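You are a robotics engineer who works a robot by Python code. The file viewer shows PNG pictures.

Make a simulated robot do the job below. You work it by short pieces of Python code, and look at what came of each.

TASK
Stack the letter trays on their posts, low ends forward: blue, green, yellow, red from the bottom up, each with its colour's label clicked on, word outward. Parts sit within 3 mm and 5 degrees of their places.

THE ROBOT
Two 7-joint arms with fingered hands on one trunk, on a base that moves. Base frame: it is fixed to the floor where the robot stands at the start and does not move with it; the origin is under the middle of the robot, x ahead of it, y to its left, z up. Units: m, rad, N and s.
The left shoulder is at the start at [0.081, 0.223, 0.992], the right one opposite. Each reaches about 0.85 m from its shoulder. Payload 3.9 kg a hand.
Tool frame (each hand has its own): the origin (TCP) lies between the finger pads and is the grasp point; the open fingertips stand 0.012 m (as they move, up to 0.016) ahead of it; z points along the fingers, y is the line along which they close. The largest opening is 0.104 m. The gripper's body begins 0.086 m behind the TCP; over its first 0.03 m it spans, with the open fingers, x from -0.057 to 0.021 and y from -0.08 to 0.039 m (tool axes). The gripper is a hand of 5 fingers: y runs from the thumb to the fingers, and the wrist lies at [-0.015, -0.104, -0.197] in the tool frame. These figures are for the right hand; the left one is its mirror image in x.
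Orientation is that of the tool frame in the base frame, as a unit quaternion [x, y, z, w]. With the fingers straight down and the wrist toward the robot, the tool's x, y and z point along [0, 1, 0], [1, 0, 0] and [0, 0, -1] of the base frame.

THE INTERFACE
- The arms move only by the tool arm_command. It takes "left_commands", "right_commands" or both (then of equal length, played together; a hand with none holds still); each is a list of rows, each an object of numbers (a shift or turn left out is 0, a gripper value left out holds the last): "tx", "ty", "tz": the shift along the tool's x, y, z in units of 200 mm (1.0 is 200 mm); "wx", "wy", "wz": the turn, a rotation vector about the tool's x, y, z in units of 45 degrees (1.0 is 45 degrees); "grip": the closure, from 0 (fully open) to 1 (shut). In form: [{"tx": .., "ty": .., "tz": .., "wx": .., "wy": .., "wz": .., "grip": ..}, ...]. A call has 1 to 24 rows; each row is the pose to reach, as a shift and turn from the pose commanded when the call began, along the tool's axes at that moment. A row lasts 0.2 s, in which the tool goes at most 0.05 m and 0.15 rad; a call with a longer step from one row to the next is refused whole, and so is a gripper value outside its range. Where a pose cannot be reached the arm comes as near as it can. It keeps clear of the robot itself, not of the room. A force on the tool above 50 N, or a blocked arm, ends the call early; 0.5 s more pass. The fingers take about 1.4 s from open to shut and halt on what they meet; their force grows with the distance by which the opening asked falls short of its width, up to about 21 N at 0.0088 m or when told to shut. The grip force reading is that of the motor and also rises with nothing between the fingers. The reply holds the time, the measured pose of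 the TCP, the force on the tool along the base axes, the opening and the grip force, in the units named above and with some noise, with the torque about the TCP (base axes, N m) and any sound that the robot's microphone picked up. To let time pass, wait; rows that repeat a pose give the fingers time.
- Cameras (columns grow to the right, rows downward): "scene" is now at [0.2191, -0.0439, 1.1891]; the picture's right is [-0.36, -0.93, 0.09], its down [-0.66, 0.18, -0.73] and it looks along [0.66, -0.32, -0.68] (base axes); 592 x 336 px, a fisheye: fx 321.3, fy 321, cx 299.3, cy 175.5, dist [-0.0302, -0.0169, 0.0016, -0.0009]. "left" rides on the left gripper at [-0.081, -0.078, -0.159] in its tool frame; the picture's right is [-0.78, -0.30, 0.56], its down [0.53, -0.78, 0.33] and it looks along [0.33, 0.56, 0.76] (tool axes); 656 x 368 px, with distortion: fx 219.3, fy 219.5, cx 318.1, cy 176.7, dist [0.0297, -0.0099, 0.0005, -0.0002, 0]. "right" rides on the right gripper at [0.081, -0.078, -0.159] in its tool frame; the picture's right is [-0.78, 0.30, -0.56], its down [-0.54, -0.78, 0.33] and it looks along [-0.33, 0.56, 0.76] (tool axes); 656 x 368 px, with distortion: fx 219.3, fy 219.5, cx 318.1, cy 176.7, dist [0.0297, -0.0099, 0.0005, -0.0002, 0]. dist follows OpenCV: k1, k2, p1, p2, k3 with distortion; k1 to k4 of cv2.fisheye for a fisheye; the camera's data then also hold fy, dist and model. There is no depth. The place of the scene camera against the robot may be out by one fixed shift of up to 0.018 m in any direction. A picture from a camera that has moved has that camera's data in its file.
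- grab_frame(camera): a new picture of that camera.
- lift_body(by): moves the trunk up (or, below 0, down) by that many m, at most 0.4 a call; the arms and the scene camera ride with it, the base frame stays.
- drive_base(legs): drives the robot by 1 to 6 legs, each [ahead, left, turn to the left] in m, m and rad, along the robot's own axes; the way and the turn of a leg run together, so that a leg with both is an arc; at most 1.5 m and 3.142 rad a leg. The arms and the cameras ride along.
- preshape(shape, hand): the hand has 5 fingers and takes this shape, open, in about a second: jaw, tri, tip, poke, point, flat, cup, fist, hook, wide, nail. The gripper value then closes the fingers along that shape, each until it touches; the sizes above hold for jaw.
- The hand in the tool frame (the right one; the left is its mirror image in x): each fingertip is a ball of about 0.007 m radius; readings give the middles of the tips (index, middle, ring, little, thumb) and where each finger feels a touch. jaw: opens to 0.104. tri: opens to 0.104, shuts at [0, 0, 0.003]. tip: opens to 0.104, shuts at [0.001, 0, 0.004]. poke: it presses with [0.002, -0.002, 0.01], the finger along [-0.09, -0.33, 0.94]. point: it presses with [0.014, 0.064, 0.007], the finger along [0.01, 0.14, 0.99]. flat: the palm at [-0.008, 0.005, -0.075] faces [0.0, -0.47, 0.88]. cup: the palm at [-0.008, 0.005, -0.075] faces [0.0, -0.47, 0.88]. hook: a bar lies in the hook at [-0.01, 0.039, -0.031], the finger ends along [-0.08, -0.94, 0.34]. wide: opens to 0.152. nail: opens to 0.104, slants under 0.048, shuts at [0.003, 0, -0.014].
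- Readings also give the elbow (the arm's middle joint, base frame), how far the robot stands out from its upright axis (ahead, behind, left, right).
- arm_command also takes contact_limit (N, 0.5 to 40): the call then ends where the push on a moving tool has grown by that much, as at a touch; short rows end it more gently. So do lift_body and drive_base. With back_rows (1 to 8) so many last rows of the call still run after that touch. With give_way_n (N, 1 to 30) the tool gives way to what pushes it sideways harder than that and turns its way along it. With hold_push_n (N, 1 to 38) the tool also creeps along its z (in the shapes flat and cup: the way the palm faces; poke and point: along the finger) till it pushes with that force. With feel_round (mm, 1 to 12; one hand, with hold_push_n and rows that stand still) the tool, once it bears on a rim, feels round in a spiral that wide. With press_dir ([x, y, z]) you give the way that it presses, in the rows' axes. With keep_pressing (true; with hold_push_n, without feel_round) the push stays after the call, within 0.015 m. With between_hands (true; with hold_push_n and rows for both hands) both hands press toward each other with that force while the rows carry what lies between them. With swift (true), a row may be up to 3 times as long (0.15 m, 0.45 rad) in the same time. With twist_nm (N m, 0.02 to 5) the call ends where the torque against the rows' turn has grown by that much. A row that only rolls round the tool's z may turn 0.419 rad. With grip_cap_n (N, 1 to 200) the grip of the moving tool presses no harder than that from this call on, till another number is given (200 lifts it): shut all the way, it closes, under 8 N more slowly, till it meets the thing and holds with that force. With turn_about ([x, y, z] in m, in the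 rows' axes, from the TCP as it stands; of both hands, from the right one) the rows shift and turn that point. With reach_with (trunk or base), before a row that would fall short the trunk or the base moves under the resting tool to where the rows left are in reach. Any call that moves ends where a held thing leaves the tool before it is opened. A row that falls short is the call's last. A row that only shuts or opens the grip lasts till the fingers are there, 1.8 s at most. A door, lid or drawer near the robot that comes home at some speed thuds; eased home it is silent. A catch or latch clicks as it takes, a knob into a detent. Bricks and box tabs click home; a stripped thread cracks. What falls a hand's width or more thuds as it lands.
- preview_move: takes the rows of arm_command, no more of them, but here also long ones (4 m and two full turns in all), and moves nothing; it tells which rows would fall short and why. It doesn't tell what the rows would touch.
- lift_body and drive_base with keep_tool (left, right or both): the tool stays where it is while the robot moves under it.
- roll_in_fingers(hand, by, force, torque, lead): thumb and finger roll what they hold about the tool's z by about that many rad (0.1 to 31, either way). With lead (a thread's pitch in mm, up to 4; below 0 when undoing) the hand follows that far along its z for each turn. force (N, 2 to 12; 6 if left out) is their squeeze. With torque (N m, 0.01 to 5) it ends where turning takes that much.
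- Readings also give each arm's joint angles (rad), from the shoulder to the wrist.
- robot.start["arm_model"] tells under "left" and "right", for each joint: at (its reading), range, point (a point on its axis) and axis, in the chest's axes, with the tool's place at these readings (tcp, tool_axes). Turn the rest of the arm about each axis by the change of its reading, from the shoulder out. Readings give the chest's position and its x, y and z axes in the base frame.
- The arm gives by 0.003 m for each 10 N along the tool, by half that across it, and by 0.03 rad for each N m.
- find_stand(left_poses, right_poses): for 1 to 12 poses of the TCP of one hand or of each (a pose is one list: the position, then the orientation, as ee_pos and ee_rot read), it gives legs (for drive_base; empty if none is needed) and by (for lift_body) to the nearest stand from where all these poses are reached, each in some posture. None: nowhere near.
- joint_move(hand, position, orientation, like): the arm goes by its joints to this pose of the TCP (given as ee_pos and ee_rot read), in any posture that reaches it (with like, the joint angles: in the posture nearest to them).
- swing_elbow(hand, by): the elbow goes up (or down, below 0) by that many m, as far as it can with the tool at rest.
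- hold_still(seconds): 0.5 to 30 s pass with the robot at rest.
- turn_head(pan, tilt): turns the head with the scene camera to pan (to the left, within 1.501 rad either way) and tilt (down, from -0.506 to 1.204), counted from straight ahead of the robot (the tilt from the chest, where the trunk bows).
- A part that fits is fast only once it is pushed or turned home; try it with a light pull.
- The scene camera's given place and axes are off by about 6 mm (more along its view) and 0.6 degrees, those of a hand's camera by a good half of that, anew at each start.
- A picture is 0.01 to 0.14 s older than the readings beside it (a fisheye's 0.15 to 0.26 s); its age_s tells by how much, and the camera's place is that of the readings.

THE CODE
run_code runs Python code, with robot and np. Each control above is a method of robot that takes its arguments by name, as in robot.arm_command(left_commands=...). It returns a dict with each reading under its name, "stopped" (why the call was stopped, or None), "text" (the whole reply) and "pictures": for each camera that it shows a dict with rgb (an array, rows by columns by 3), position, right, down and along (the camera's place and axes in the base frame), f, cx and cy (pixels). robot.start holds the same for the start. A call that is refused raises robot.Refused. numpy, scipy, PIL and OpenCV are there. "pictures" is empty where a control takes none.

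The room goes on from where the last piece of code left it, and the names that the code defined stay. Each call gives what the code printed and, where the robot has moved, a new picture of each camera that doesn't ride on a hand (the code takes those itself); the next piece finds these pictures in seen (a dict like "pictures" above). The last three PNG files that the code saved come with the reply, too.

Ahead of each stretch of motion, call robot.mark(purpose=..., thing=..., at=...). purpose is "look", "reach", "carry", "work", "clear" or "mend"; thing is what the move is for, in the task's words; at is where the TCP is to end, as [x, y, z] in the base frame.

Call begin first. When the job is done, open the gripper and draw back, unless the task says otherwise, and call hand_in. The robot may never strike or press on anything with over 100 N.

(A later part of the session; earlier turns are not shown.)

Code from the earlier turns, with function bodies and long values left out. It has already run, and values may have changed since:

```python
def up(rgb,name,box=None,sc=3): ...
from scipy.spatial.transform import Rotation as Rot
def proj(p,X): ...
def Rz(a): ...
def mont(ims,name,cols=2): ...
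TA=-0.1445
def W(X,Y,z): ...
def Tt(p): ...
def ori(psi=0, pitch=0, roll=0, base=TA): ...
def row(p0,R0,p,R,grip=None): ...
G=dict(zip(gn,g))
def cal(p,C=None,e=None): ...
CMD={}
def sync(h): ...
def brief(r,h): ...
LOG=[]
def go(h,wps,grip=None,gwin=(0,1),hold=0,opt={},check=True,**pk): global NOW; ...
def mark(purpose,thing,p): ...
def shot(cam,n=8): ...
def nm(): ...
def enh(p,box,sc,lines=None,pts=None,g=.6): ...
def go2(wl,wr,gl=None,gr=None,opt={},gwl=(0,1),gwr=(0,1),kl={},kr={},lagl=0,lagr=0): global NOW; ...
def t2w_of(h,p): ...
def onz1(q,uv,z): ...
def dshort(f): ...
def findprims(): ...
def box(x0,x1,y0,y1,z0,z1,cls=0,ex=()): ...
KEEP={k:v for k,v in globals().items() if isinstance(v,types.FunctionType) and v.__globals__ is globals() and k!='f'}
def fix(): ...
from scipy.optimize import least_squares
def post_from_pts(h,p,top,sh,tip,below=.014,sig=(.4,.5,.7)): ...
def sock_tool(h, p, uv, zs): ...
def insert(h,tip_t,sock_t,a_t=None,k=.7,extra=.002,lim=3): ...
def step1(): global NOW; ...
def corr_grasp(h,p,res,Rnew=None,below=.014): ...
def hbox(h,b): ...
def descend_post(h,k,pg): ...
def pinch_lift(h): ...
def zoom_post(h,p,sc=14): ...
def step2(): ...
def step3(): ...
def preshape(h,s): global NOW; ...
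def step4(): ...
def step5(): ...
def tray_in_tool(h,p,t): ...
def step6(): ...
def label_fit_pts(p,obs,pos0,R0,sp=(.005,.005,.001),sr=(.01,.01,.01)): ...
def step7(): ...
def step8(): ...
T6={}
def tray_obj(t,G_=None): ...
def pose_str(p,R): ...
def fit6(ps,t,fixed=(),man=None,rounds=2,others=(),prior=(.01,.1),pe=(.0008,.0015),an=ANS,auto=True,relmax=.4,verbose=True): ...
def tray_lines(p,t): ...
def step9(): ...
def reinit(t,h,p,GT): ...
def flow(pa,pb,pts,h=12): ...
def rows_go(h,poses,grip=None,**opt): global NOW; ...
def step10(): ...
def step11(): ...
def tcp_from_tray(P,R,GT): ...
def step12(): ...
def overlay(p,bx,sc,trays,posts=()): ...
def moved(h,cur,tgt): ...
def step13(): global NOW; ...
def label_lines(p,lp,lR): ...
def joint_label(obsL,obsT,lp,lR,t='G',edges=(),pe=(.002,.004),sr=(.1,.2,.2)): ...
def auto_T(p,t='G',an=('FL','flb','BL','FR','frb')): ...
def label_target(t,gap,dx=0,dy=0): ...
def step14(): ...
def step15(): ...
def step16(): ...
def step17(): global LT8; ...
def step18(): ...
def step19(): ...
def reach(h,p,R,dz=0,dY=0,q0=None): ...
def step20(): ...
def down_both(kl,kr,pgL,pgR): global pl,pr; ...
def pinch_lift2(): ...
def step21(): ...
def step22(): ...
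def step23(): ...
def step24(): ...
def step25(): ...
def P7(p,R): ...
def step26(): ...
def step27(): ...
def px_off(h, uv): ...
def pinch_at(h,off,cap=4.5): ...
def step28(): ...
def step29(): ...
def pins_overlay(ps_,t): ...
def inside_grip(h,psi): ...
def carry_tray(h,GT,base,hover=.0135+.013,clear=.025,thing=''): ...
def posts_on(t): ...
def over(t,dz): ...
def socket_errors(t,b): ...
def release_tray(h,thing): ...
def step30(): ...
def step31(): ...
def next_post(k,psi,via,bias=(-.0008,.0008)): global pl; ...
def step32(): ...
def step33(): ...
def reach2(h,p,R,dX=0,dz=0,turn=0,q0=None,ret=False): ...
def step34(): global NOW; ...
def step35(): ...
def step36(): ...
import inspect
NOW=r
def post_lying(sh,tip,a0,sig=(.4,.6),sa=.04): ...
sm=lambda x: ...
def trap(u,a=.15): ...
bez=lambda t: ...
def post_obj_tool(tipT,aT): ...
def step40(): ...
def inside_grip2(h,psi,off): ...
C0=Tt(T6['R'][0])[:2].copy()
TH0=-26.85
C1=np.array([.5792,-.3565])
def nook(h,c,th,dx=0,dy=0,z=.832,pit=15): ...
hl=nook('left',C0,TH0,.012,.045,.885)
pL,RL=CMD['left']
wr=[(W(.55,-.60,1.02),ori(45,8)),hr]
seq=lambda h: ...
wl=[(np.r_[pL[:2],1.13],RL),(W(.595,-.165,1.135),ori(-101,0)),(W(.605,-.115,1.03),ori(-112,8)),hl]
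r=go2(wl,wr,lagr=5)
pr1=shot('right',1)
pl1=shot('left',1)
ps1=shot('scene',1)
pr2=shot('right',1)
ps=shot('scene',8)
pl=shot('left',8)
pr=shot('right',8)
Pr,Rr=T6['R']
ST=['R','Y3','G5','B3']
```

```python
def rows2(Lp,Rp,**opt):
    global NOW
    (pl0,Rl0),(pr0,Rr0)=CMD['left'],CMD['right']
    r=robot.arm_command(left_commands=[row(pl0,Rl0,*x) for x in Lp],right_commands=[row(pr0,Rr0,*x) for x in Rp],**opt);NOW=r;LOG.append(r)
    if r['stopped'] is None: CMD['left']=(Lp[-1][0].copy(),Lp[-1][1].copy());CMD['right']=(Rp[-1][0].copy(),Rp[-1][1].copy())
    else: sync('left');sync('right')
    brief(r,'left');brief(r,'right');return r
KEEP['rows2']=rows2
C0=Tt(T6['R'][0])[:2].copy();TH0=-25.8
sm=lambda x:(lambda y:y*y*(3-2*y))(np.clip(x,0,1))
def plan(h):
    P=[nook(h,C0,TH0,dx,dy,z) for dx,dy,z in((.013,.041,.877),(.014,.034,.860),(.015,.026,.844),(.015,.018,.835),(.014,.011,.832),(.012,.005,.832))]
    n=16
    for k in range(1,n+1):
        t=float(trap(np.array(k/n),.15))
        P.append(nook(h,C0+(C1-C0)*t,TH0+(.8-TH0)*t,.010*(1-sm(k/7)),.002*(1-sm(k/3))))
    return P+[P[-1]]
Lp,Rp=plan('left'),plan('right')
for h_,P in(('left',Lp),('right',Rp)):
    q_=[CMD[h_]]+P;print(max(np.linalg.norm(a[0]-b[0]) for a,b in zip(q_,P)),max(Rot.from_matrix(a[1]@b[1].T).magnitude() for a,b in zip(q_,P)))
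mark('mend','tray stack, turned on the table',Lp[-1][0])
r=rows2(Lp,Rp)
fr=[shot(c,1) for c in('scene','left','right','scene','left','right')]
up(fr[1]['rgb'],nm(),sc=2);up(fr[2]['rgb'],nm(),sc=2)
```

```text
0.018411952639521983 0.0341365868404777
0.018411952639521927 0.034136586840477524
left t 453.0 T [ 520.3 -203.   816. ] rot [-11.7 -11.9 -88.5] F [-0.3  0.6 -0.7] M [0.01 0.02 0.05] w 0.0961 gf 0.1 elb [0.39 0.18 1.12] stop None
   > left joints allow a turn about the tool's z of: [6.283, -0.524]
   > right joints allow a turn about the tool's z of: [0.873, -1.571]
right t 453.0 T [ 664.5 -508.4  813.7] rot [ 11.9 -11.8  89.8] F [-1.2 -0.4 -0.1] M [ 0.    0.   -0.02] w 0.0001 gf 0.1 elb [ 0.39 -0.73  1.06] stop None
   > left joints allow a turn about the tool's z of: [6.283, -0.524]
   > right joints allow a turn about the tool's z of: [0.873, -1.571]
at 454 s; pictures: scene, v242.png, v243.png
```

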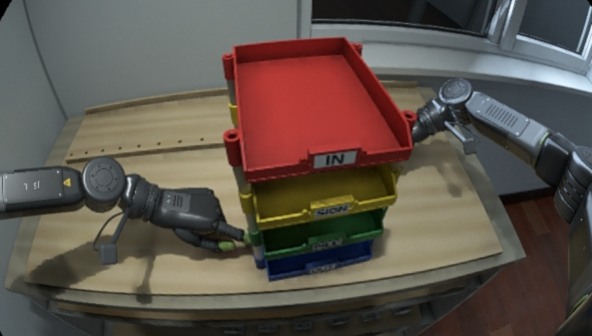

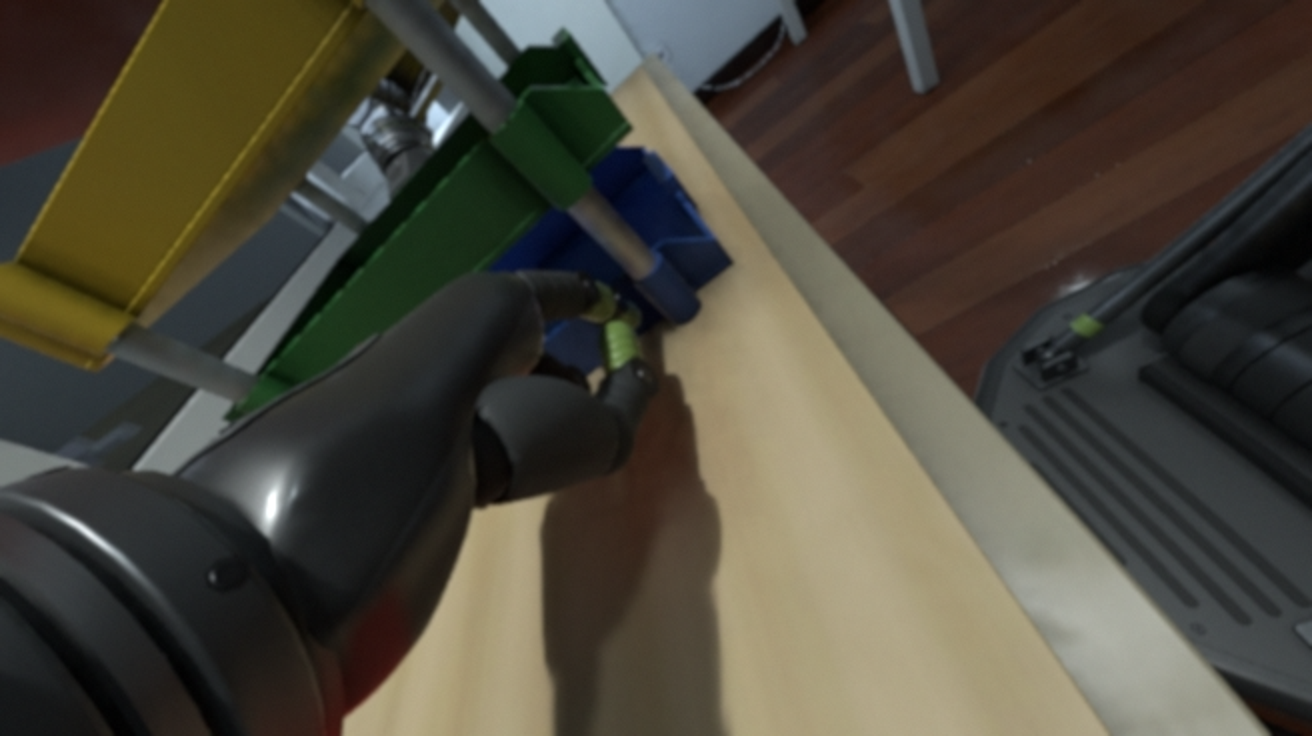

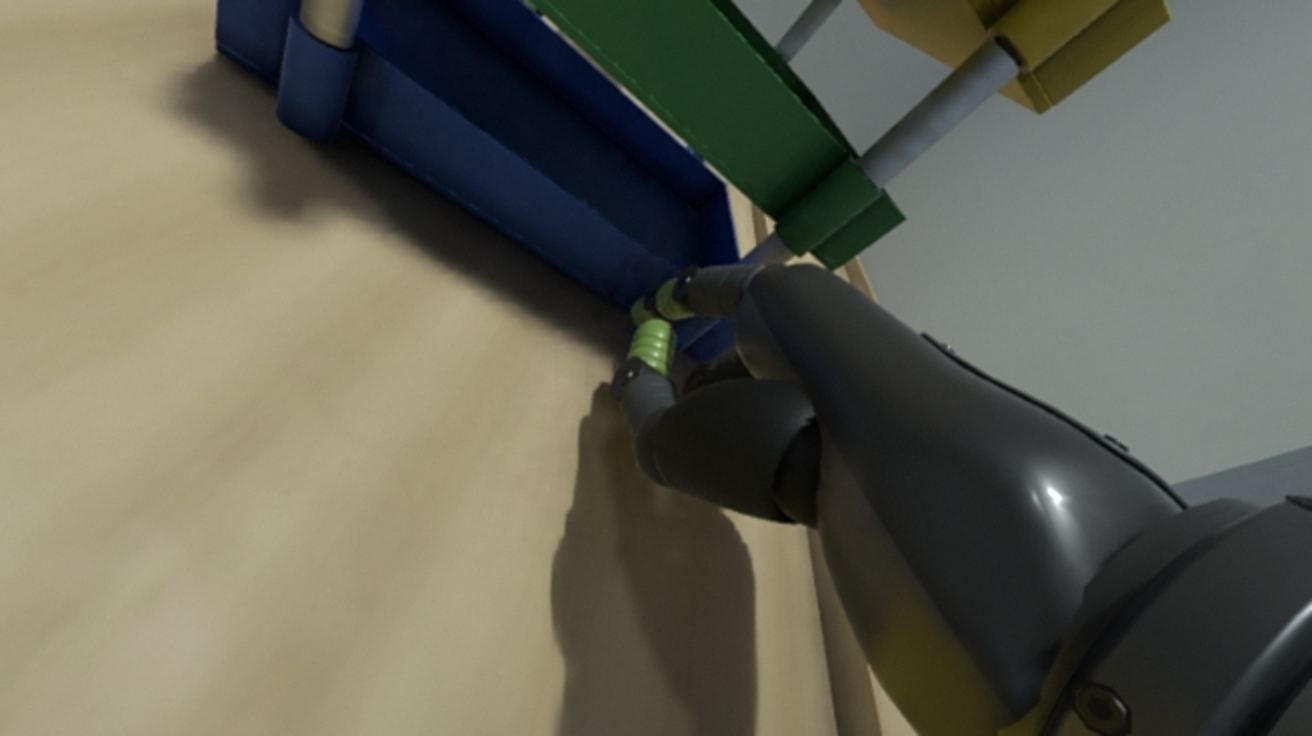

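```python
def fitR(p,init=None,verbose=False):
    if init is not None: T6['R']=init
    fit6([p],'R',fixed=(),others=[],rounds=3,prior=(.01,.1),verbose=verbose)
    return pose_str(*T6['R'])
ps=shot('scene',6);pl=shot('left',6);pr=shot('right',6)
T6['R']=(W(.579,-.360,1.0545),Rz(TA+np.radians(4.5)))
fit6([ps],'R',fixed=(),others=[],rounds=2,man=[{'FL':(231,135),'FR':(410,115),'BL':(228.5,56),'BR':(357,46)}],prior=(.03,.2))
Tn=T6['R']
print(fitR(fr[0],Tn));print(fitR(fr[3],Tn));print(fitR(ps,Tn))
Pr,Rr=T6['R']
for k,dz in(('B3',.24),('G5',.16),('Y3',.08)): T6[k]=(Pr-Rr[:,2]*dz,Rr.copy())
overlay(ps,(200,20,440,300),4,ST).save(nm());overlay(pr,(80,0,600,200),2,ST).save(nm());overlay(pl,(0,0,420,230),3,ST).save(nm())
```

```text
R pos [ 575.6 -352.7 1058.6] rpy [-1.79  0.77  3.64] sd [1.5 1.1 1.2] [0.36 0.32 0.27] rms 0.72
  scene ['R:BL', 'R:BR', 'R:blt', 'R:brt', 'R:FL', 'R:FR'] [ 0. -0.  0. -0.  0.  0.]
pos [ 577.6 -362.4 1058.6] rpy [-2.02 -0.82  2.9 ]
pos [ 577.8 -353.7 1058.9] rpy [0.2 1.  6.1]
pos [ 569.1 -354.6 1066.1] rpy [-1.25  3.43  5.12]
at 459 s; pictures: v244.png, v245.png, v246.png
```

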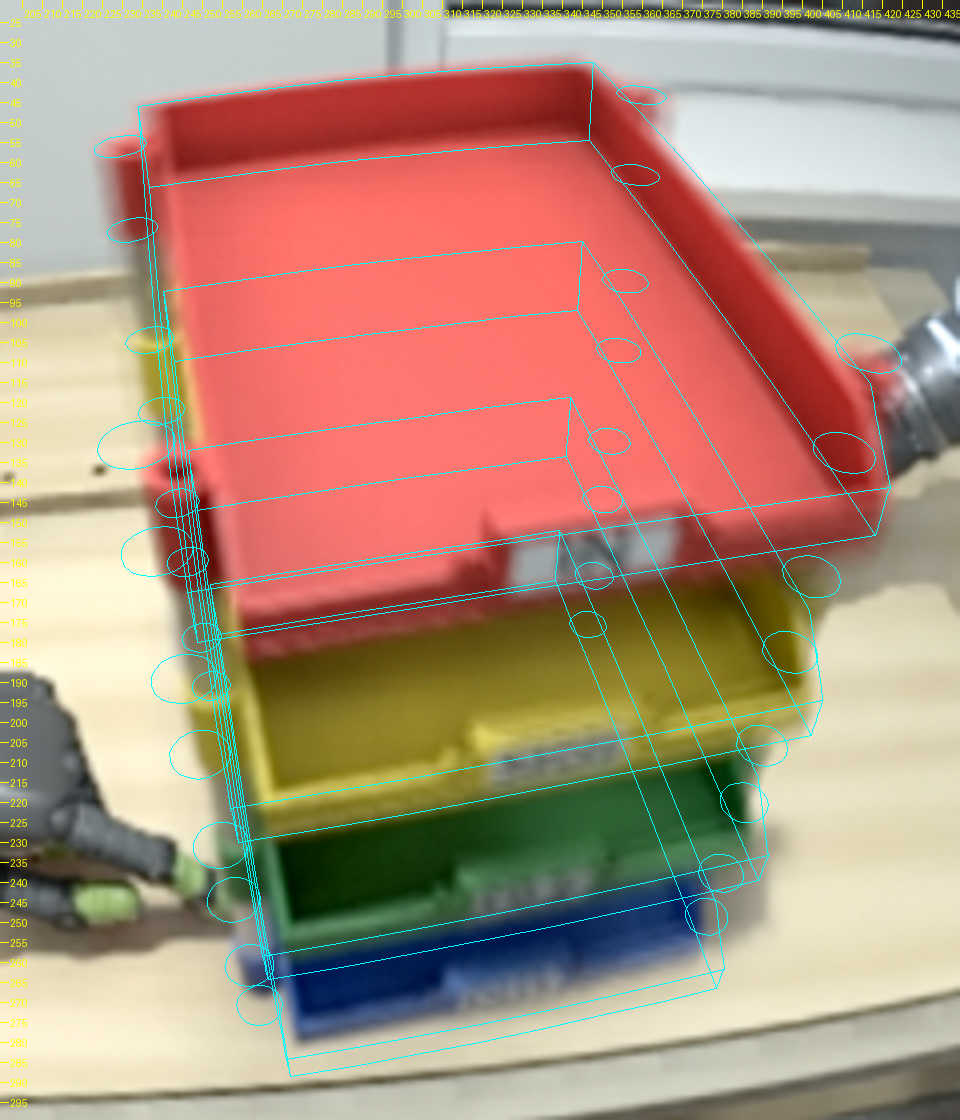

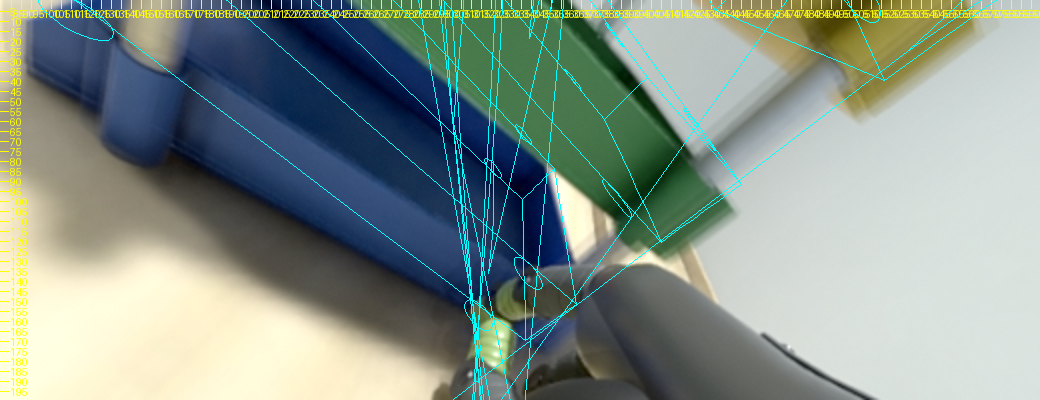

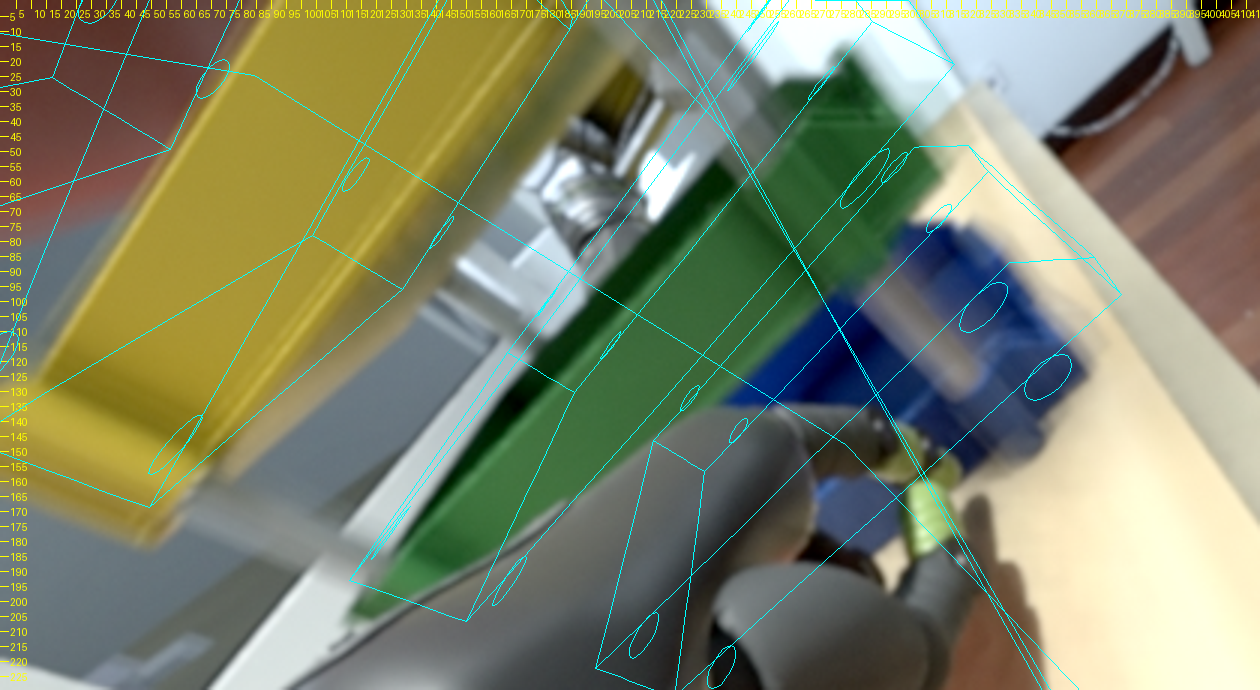

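```python
r_=robot.grab_frame(camera='scene');print({k:v for k,v in r_.items() if k not in('pictures',)});print({k:v for k,v in r_['pictures']['scene'].items() if k!='rgb'})
F=[shot('scene',1) for i in range(4)]
print([float(np.abs(a['rgb'][30:290,210:430].astype(float)-b['rgb'][30:290,210:430]).mean().round(2)) for a,b in zip(F,F[1:])])
for r_ in LOG:
    for l in r_['text'].split('\n'):
        if any(w in l.lower() for w in('sound','heard','click','thud','rattle','snap')): print(r_['clock'],l)
mont([enh(p_,(200,20,440,300),2) for p_ in F[::3]],nm(),2)
```

```text
{'stopped': None, 'text': 'taken', 'taken': ''}
{'position': array([ 0.215 , -0.3303,  1.3023]), 'right': array([-0.2419, -0.9703,  0.0093]), 'down': array([-0.7332,  0.1765, -0.6568]), 'along': array([ 0.6356, -0.1657, -0.754 ]), 'f': 321.3, 'cx': 299.3, 'cy': 175.5, 'fy': 321.0, 'dist': array([-0.0302, -0.0169,  0.0016, -0.0009]), 'model': 'fisheye', 'age_s': 0.197}
[9.55, 6.16, 6.26]
44.3 heard: snap
69.7 heard: snap
222.9 heard: snap
at 463 s; pictures: v247.png
```

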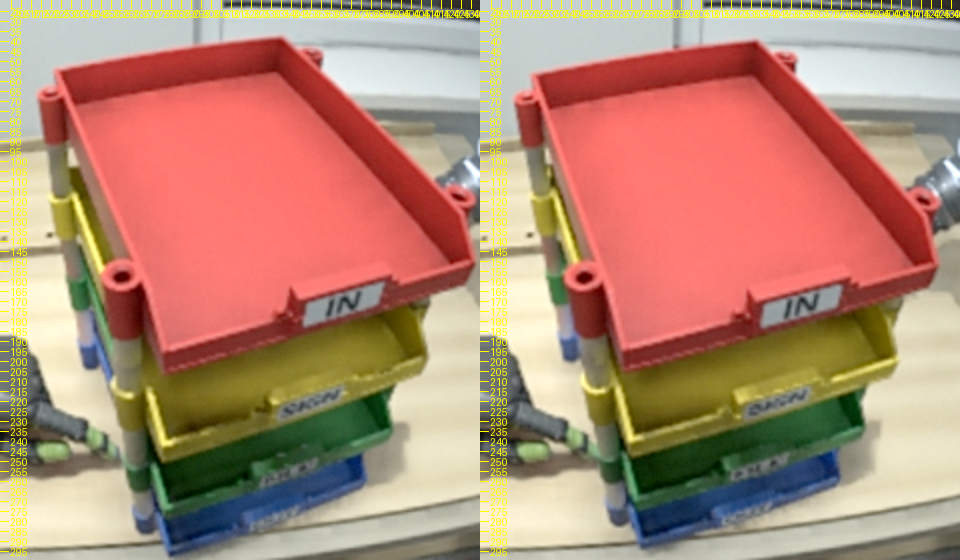

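```python
import cv2,time
_ang=np.linspace(0,2*np.pi,32,endpoint=False);_D=np.c_[np.cos(_ang),np.sin(_ang)]
_c=np.linspace(0,2*np.pi,12,endpoint=False)
_M=[(G['xb'],s*G['wy'],z) for s in(1,-1) for z in(0,G['hw'])]+[(G['xf'],s*G['wy'],z) for s in(1,-1) for z in(0,G['hf'])]+[(G['xs'],s*G['wy'],G['hw']) for s in(1,-1)]
_M+=[(G['xb'],y,G['hw']) for y in(-.04,0,.04)]+[(G['xf'],y,0) for y in(-.04,0,.04)]
_M+=[(a*G['sx']+.009*np.cos(t),b*G['sy']+.009*np.sin(t),z) for a in(1,-1) for b in(1,-1) for z in(0,G['hs']) for t in _c];_M=np.array(_M)
def locate(p,x0=None,full=False):
    a=p['rgb'].astype(np.float32);m=((a[...,0]>1.55*a[...,1])&(a[...,0]>1.45*a[...,2])&(a[...,0]>45)).astype(np.uint8);m[:, :130]=0;m[:,480:]=0;m[260:]=0
    n,lab,st,_=cv2.connectedComponentsWithStats(m);k=1+np.argmax(st[1:,4]);ys,xs=np.nonzero(lab==k)
    hull=cv2.convexHull(np.c_[xs,ys].astype(np.int32))[:,0,:].astype(float);sup=(hull@_D.T).max(0)+.5
    q=cal(p)
    def pose(x): return W(x[0],x[1],1.0545+(x[3] if full else 0)),Rz(TA+x[2])@(Rot.from_rotvec([x[4],x[5],0]).as_matrix() if full else np.eye(3))
    def rs(x):
        P,R=pose(x);return np.r_[(proj(q,P+_M@R.T)@_D.T).max(0)-sup,(np.array(x[3:])/[.004,.03,.03] if full else [])]
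    best=None
    for th in ([x0[2]] if x0 is not None else [-.4,0,.4]):
        xi=[.56,-.35,th] if x0 is None else list(x0[:3])
        s=least_squares(rs,xi+([0,0,0] if full else []),loss='soft_l1',x_scale=.01,max_nfev=25)
        if best is None or s.cost<best.cost: best=s
    return best.x,best.cost
def fmt(x): return '(%.1f %.1f) yaw %.1f'%(x[0]*1000,x[1]*1000,np.degrees(x[2]))+('' if len(x)==3 else ' dz %.1f tilt %.1f %.1f'%(x[3]*1000,*np.degrees(x[4:])))
KEEP.update(locate=locate,fmt=fmt)
for p_ in [ps1,fr[0],fr[3]]+F:
    t0=time.time();x,c=locate(p_);t1=time.time();xf,cf=locate(p_,x,True);print(fmt(x),round(c,1),'%.2fs'%(t1-t0),'|',fmt(xf),round(cf,1))
qn=NOW['right_joint angles']
for P_,o in [((.64,-.60,.86),ori(88,12)),((.58,-.62,1.13),ori(80)),((.54,-.35,1.13),ori(80)),((.54,-.35,1.07),ori(80)),((.50,-.35,1.07),ori(80)),((.58,-.356,1.07),ori(55))]:
    print(P_,reach('right',W(*P_),o,q0=qn))
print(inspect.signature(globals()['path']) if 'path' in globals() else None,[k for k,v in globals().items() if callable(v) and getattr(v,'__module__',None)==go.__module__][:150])
```

```text
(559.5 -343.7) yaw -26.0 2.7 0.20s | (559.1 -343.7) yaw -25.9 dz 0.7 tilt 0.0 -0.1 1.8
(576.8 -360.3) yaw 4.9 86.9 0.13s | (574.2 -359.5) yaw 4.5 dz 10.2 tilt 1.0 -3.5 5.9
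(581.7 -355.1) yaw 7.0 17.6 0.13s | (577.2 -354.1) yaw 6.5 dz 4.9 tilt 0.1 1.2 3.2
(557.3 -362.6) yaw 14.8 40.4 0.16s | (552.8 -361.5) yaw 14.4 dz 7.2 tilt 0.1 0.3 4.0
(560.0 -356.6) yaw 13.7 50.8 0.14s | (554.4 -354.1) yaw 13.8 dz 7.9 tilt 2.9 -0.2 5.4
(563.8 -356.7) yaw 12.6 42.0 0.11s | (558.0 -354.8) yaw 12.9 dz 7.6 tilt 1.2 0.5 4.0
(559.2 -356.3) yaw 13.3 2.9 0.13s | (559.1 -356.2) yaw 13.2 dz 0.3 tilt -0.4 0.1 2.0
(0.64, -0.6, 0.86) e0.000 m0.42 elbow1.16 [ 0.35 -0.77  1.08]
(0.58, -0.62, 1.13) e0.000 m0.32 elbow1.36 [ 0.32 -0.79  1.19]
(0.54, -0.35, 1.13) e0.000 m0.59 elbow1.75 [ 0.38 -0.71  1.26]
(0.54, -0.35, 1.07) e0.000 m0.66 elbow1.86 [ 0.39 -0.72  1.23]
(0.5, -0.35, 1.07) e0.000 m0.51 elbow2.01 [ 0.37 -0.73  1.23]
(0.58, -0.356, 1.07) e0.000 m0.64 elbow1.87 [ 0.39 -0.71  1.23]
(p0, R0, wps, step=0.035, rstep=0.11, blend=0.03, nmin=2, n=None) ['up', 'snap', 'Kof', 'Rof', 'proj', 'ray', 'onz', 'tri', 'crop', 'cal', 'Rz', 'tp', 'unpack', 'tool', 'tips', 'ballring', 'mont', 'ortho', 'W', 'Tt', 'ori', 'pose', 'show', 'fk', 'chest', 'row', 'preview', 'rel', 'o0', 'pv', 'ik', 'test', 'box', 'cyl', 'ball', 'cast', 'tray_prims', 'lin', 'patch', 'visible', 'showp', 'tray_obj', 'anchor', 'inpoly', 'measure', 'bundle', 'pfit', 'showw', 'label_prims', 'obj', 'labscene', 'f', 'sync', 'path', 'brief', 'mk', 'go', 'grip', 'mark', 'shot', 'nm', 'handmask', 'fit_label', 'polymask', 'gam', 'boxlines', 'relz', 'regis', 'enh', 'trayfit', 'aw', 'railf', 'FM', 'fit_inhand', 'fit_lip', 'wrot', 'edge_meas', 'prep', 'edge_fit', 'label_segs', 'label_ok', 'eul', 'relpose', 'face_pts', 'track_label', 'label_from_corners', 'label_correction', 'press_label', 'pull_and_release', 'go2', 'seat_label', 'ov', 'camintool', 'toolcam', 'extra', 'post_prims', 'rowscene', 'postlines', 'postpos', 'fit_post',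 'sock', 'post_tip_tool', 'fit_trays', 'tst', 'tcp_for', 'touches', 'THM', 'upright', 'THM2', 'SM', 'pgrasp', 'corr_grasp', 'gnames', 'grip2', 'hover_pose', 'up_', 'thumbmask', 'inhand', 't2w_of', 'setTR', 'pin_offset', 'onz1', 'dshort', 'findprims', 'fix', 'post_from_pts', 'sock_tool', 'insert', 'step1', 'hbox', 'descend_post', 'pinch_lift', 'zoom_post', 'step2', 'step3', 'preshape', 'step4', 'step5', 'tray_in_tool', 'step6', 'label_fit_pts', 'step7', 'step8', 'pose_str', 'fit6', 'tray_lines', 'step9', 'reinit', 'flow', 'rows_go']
at 463 s; pictures: none, as the robot has not moved
```

```python
def setstack(x):
    R=Rz(TA+x[2])@(Rot.from_rotvec([x[4],x[5],0]).as_matrix() if len(x)>3 else np.eye(3));P=W(x[0],x[1],1.0545+(x[3] if len(x)>3 else 0))
    for k,dz in(('R',0),('B3',.24),('G5',.16),('Y3',.08)): T6[k]=(P-R[:,2]*dz,R.copy())
KEEP['setstack']=setstack
for p_ in (F[0],F[2],F[3]):
    x,c=locate(p_);xf,cf=locate(p_,x,True);setstack(xf);p_.pop('e',None)
    a=enh(p_,(205,30,445,310),3);b=overlay(p_,(205,30,445,310),3,ST)
    from PIL import Image
    im=Image.new('RGB',(a.width*2,a.height));im.paste(a,(0,0));im.paste(b,(a.width,0));im.save(nm())
```

```text
at 463 s; pictures: v248.png, v249.png, v250.png
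```

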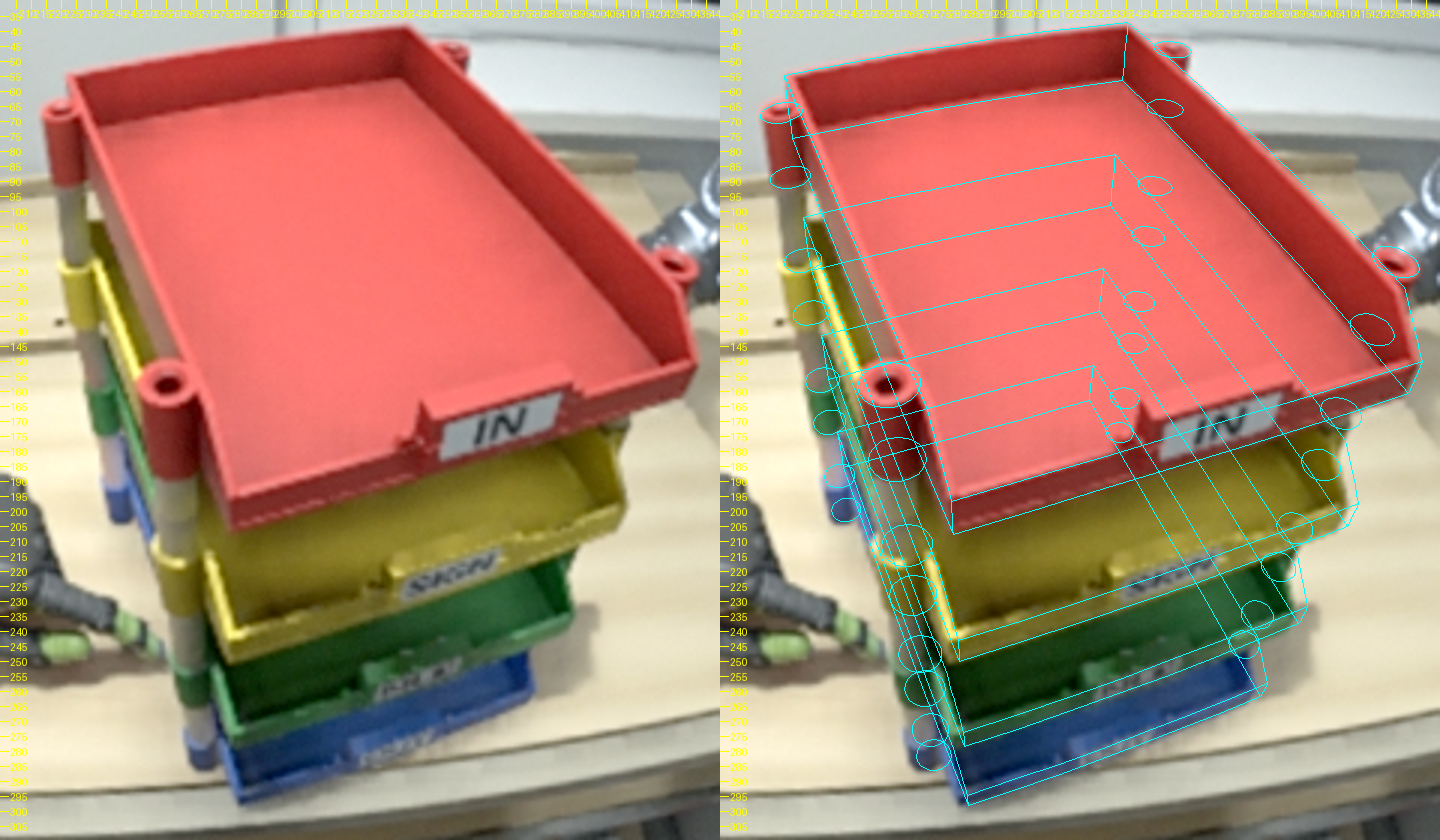

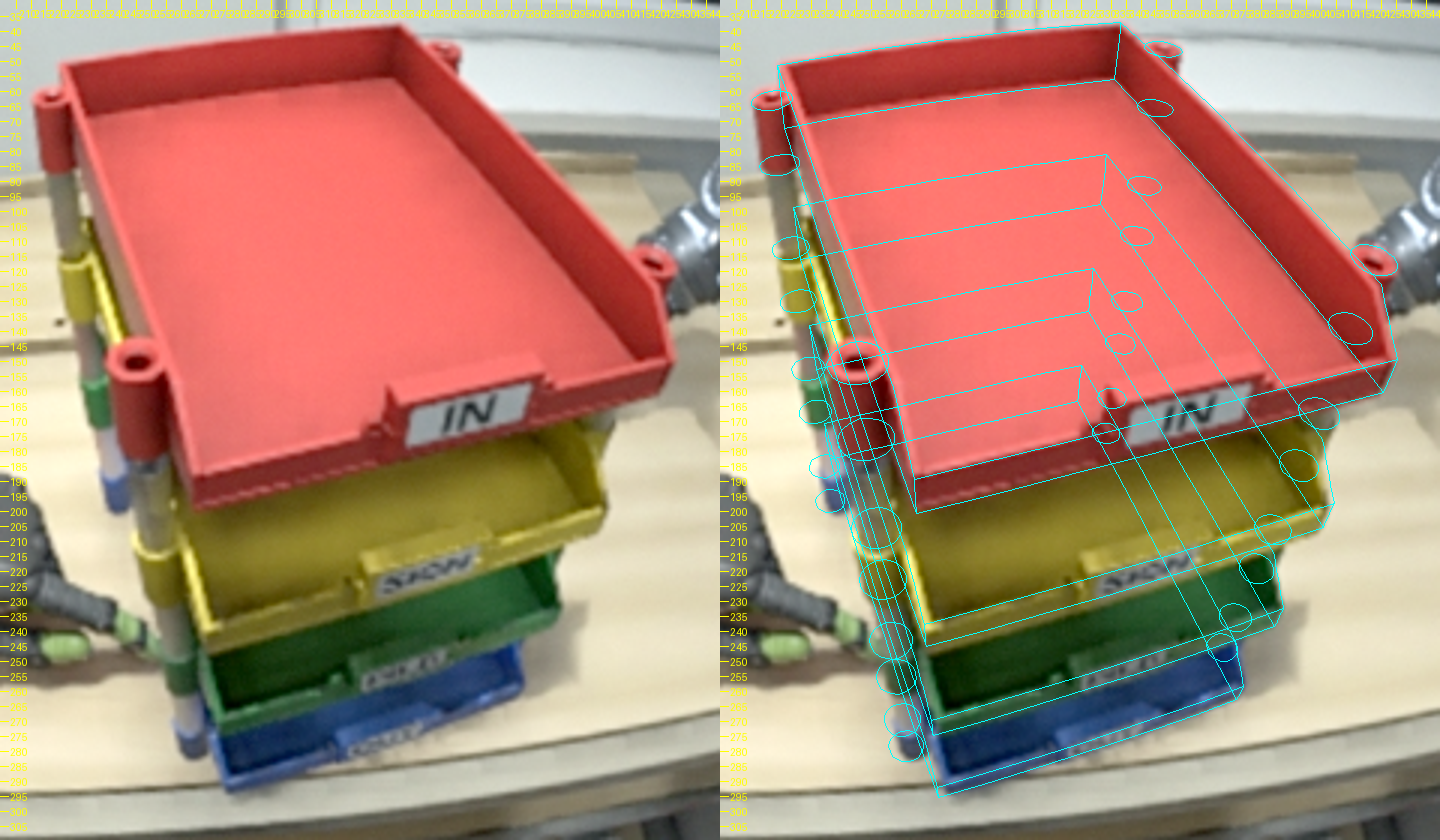

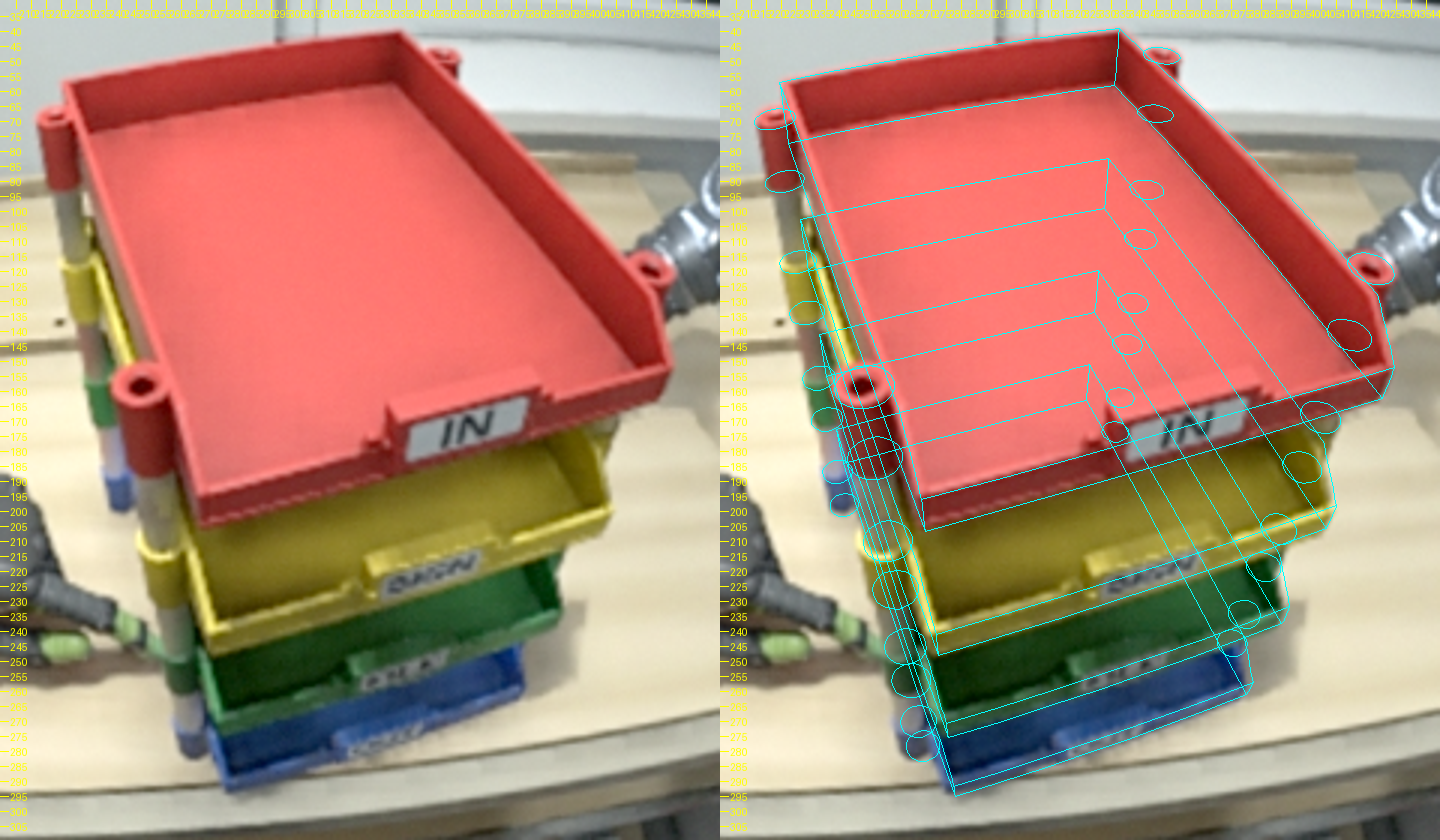

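```python
def look(x0=None,full=True,tag=''):
    p=shot('scene',1);x,c=locate(p,x0)
    if full: x,c=locate(p,x,True)
    print(tag,fmt(x),round(c,1));FR_.append(p);return x
FR_=[];KEEP['look']=look
def step41():
    x=look([.555,-.356,.23],False,'start')
    Ymin=(x[1]+(_M[:,0]*np.sin(x[2])+_M[:,1]*np.cos(x[2]))).min();Yo=min(Ymin-.113,-.60)
    mark('mend','red tray rattling on its posts',W(x[0],x[1],1.07))
    r=go('right',[(W(.645,-.585,.865),ori(88,12)),(W(.60,Yo,1.05),ori(82,3)),(W(.575,Yo+.045,1.145),ori(80)),(W(x[0],x[1],1.135),ori(80))],step=.045,check=False)
    if r['stopped']: return
    preshape('right','jaw')
    x=look(x,False,'above')
    r=go('right',[(W(x[0],x[1],1.075),ori(80))],grip=.35,gwin=(0,.6),step=.025,check=False,opt=dict(grip_cap_n=200))
    if r['stopped']: return
    global NOW
    r=robot.arm_command(right_commands=[{}]*10,hold_push_n=18,keep_pressing=True);NOW=r;LOG.append(r);sync('right');brief(r,'right')
    for i in range(3): x=look(x,True,'pressed')
step41()
```

```text
start (561.2 -355.8) yaw 10.2 11.0
right t 470.1 T [ 558.8 -354.9 1133.5] rot [-0.1  0.1 80. ] F [0.3 1.  0.8] M [-0.03  0.01  0.03] w 0.0001 gf 0.0 elb [ 0.39 -0.7   1.24] stop None
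   > right joints allow a turn about the tool's z of: [3.491, -1.396]
right t 471.1 T [ 559.1 -355.2 1133.5] rot [ 0.1  0.1 80. ] F [-0.  -0.4  0.6] M [ 0.01 -0.01  0.03] w 0.0964 gf 0.1 elb [ 0.4  -0.7   1.24] stop None
[[0.0064, 0.0579, 0.0031], [-0.0103, 0.055, 0.0052], [-0.0274, 0.0505, 0.0021], [-0.0426, 0.0481, -0.0157], [0.0012, -0.0549, 0.0028]]
above (585.7 -341.2) yaw 23.4 39.7
right t 472.9 T [ 584.6 -340.  1074.4] rot [ 0.  0. 80.] F [-0.5 -0.9  0.2] M [-0.01  0.02  0.02] w 0.0657 gf 1.6 elb [ 0.41 -0.69  1.21] stop None
   > left_touch: [[-0.0113, 0.067, 0.0068], -, -, -, -]
   > right joints allow a turn about the tool's z of: [3.665, -1.745]
right t 475.2 T [ 585.  -339.1 1068.3] rot [-0.2 -0.4 79.9] F [-1.2  0.5 16.9] M [-0.1   0.1   0.02] w 0.0641 gf 0.3 elb [ 0.42 -0.69  1.21] stop None
   > left_mean force: [0.01, 0.02, 0.14]
   > right_mean force: [-0.29, -0.46, 14.0]
   > right_still pressing with: 18
   > right_touch: [[0.0102, 0.0428, 0.0113], [-0.0093, 0.0403, 0.0114], -, -, [0.0039, -0.0459, 0.0114]]
   > right joints allow a turn about the tool's z of: [3.665, -2.269]
pressed (575.7 -349.2) yaw 25.0 dz -0.1 tilt -0.9 -0.1 5.3
pressed (575.7 -349.1) yaw 25.0 dz -0.0 tilt -0.9 -0.0 5.3
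pressed (575.8 -349.2) yaw 25.0 dz -0.2 tilt -0.9 -0.1 5.1
at 475 s; pictures: scene
```

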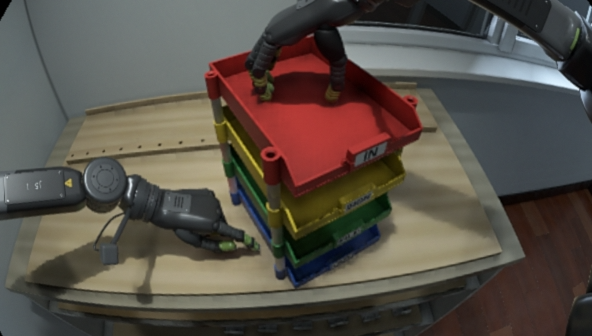

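```python
ps=shot('scene',16);pl=shot('left',10);pr=shot('right',10)
x,c=locate(ps,[.5757,-.349,.436],True);setstack(np.r_[x[:3],0,0,0])
fit6([ps,pr],'R',fixed=(),others=[],rounds=3)
Pr,Rr=T6['R']
for k,dz in(('B3',.24),('G5',.16),('Y3',.08)): T6[k]=(Pr-Rr[:,2]*dz,Rr.copy())
enh(ps,(195,40,440,300),5,g=.7).save(nm());up(pl['rgb'],nm(),sc=2);up(pr['rgb'],nm(),sc=2)
```

```text
R pos [ 576.1 -349.  1054.2] rpy [ 0.22 -0.03 24.68] sd [0.7 0.7 0.7] [0.2  0.16 0.12] rms 0.49
  scene ['R:BL', 'R:FL', 'R:FR', 'R:blt', 'R:flb', 'R:frb'] [ 0.2 -0.1 -0.2  0.4 -0.2  0.1]
  right ['R:BL', 'R:FL', 'R:flb'] [-0.1 -0.1  0.3 -0.4 -0.2  0.2]
at 475 s; pictures: v251.png, v252.png, v253.png
```

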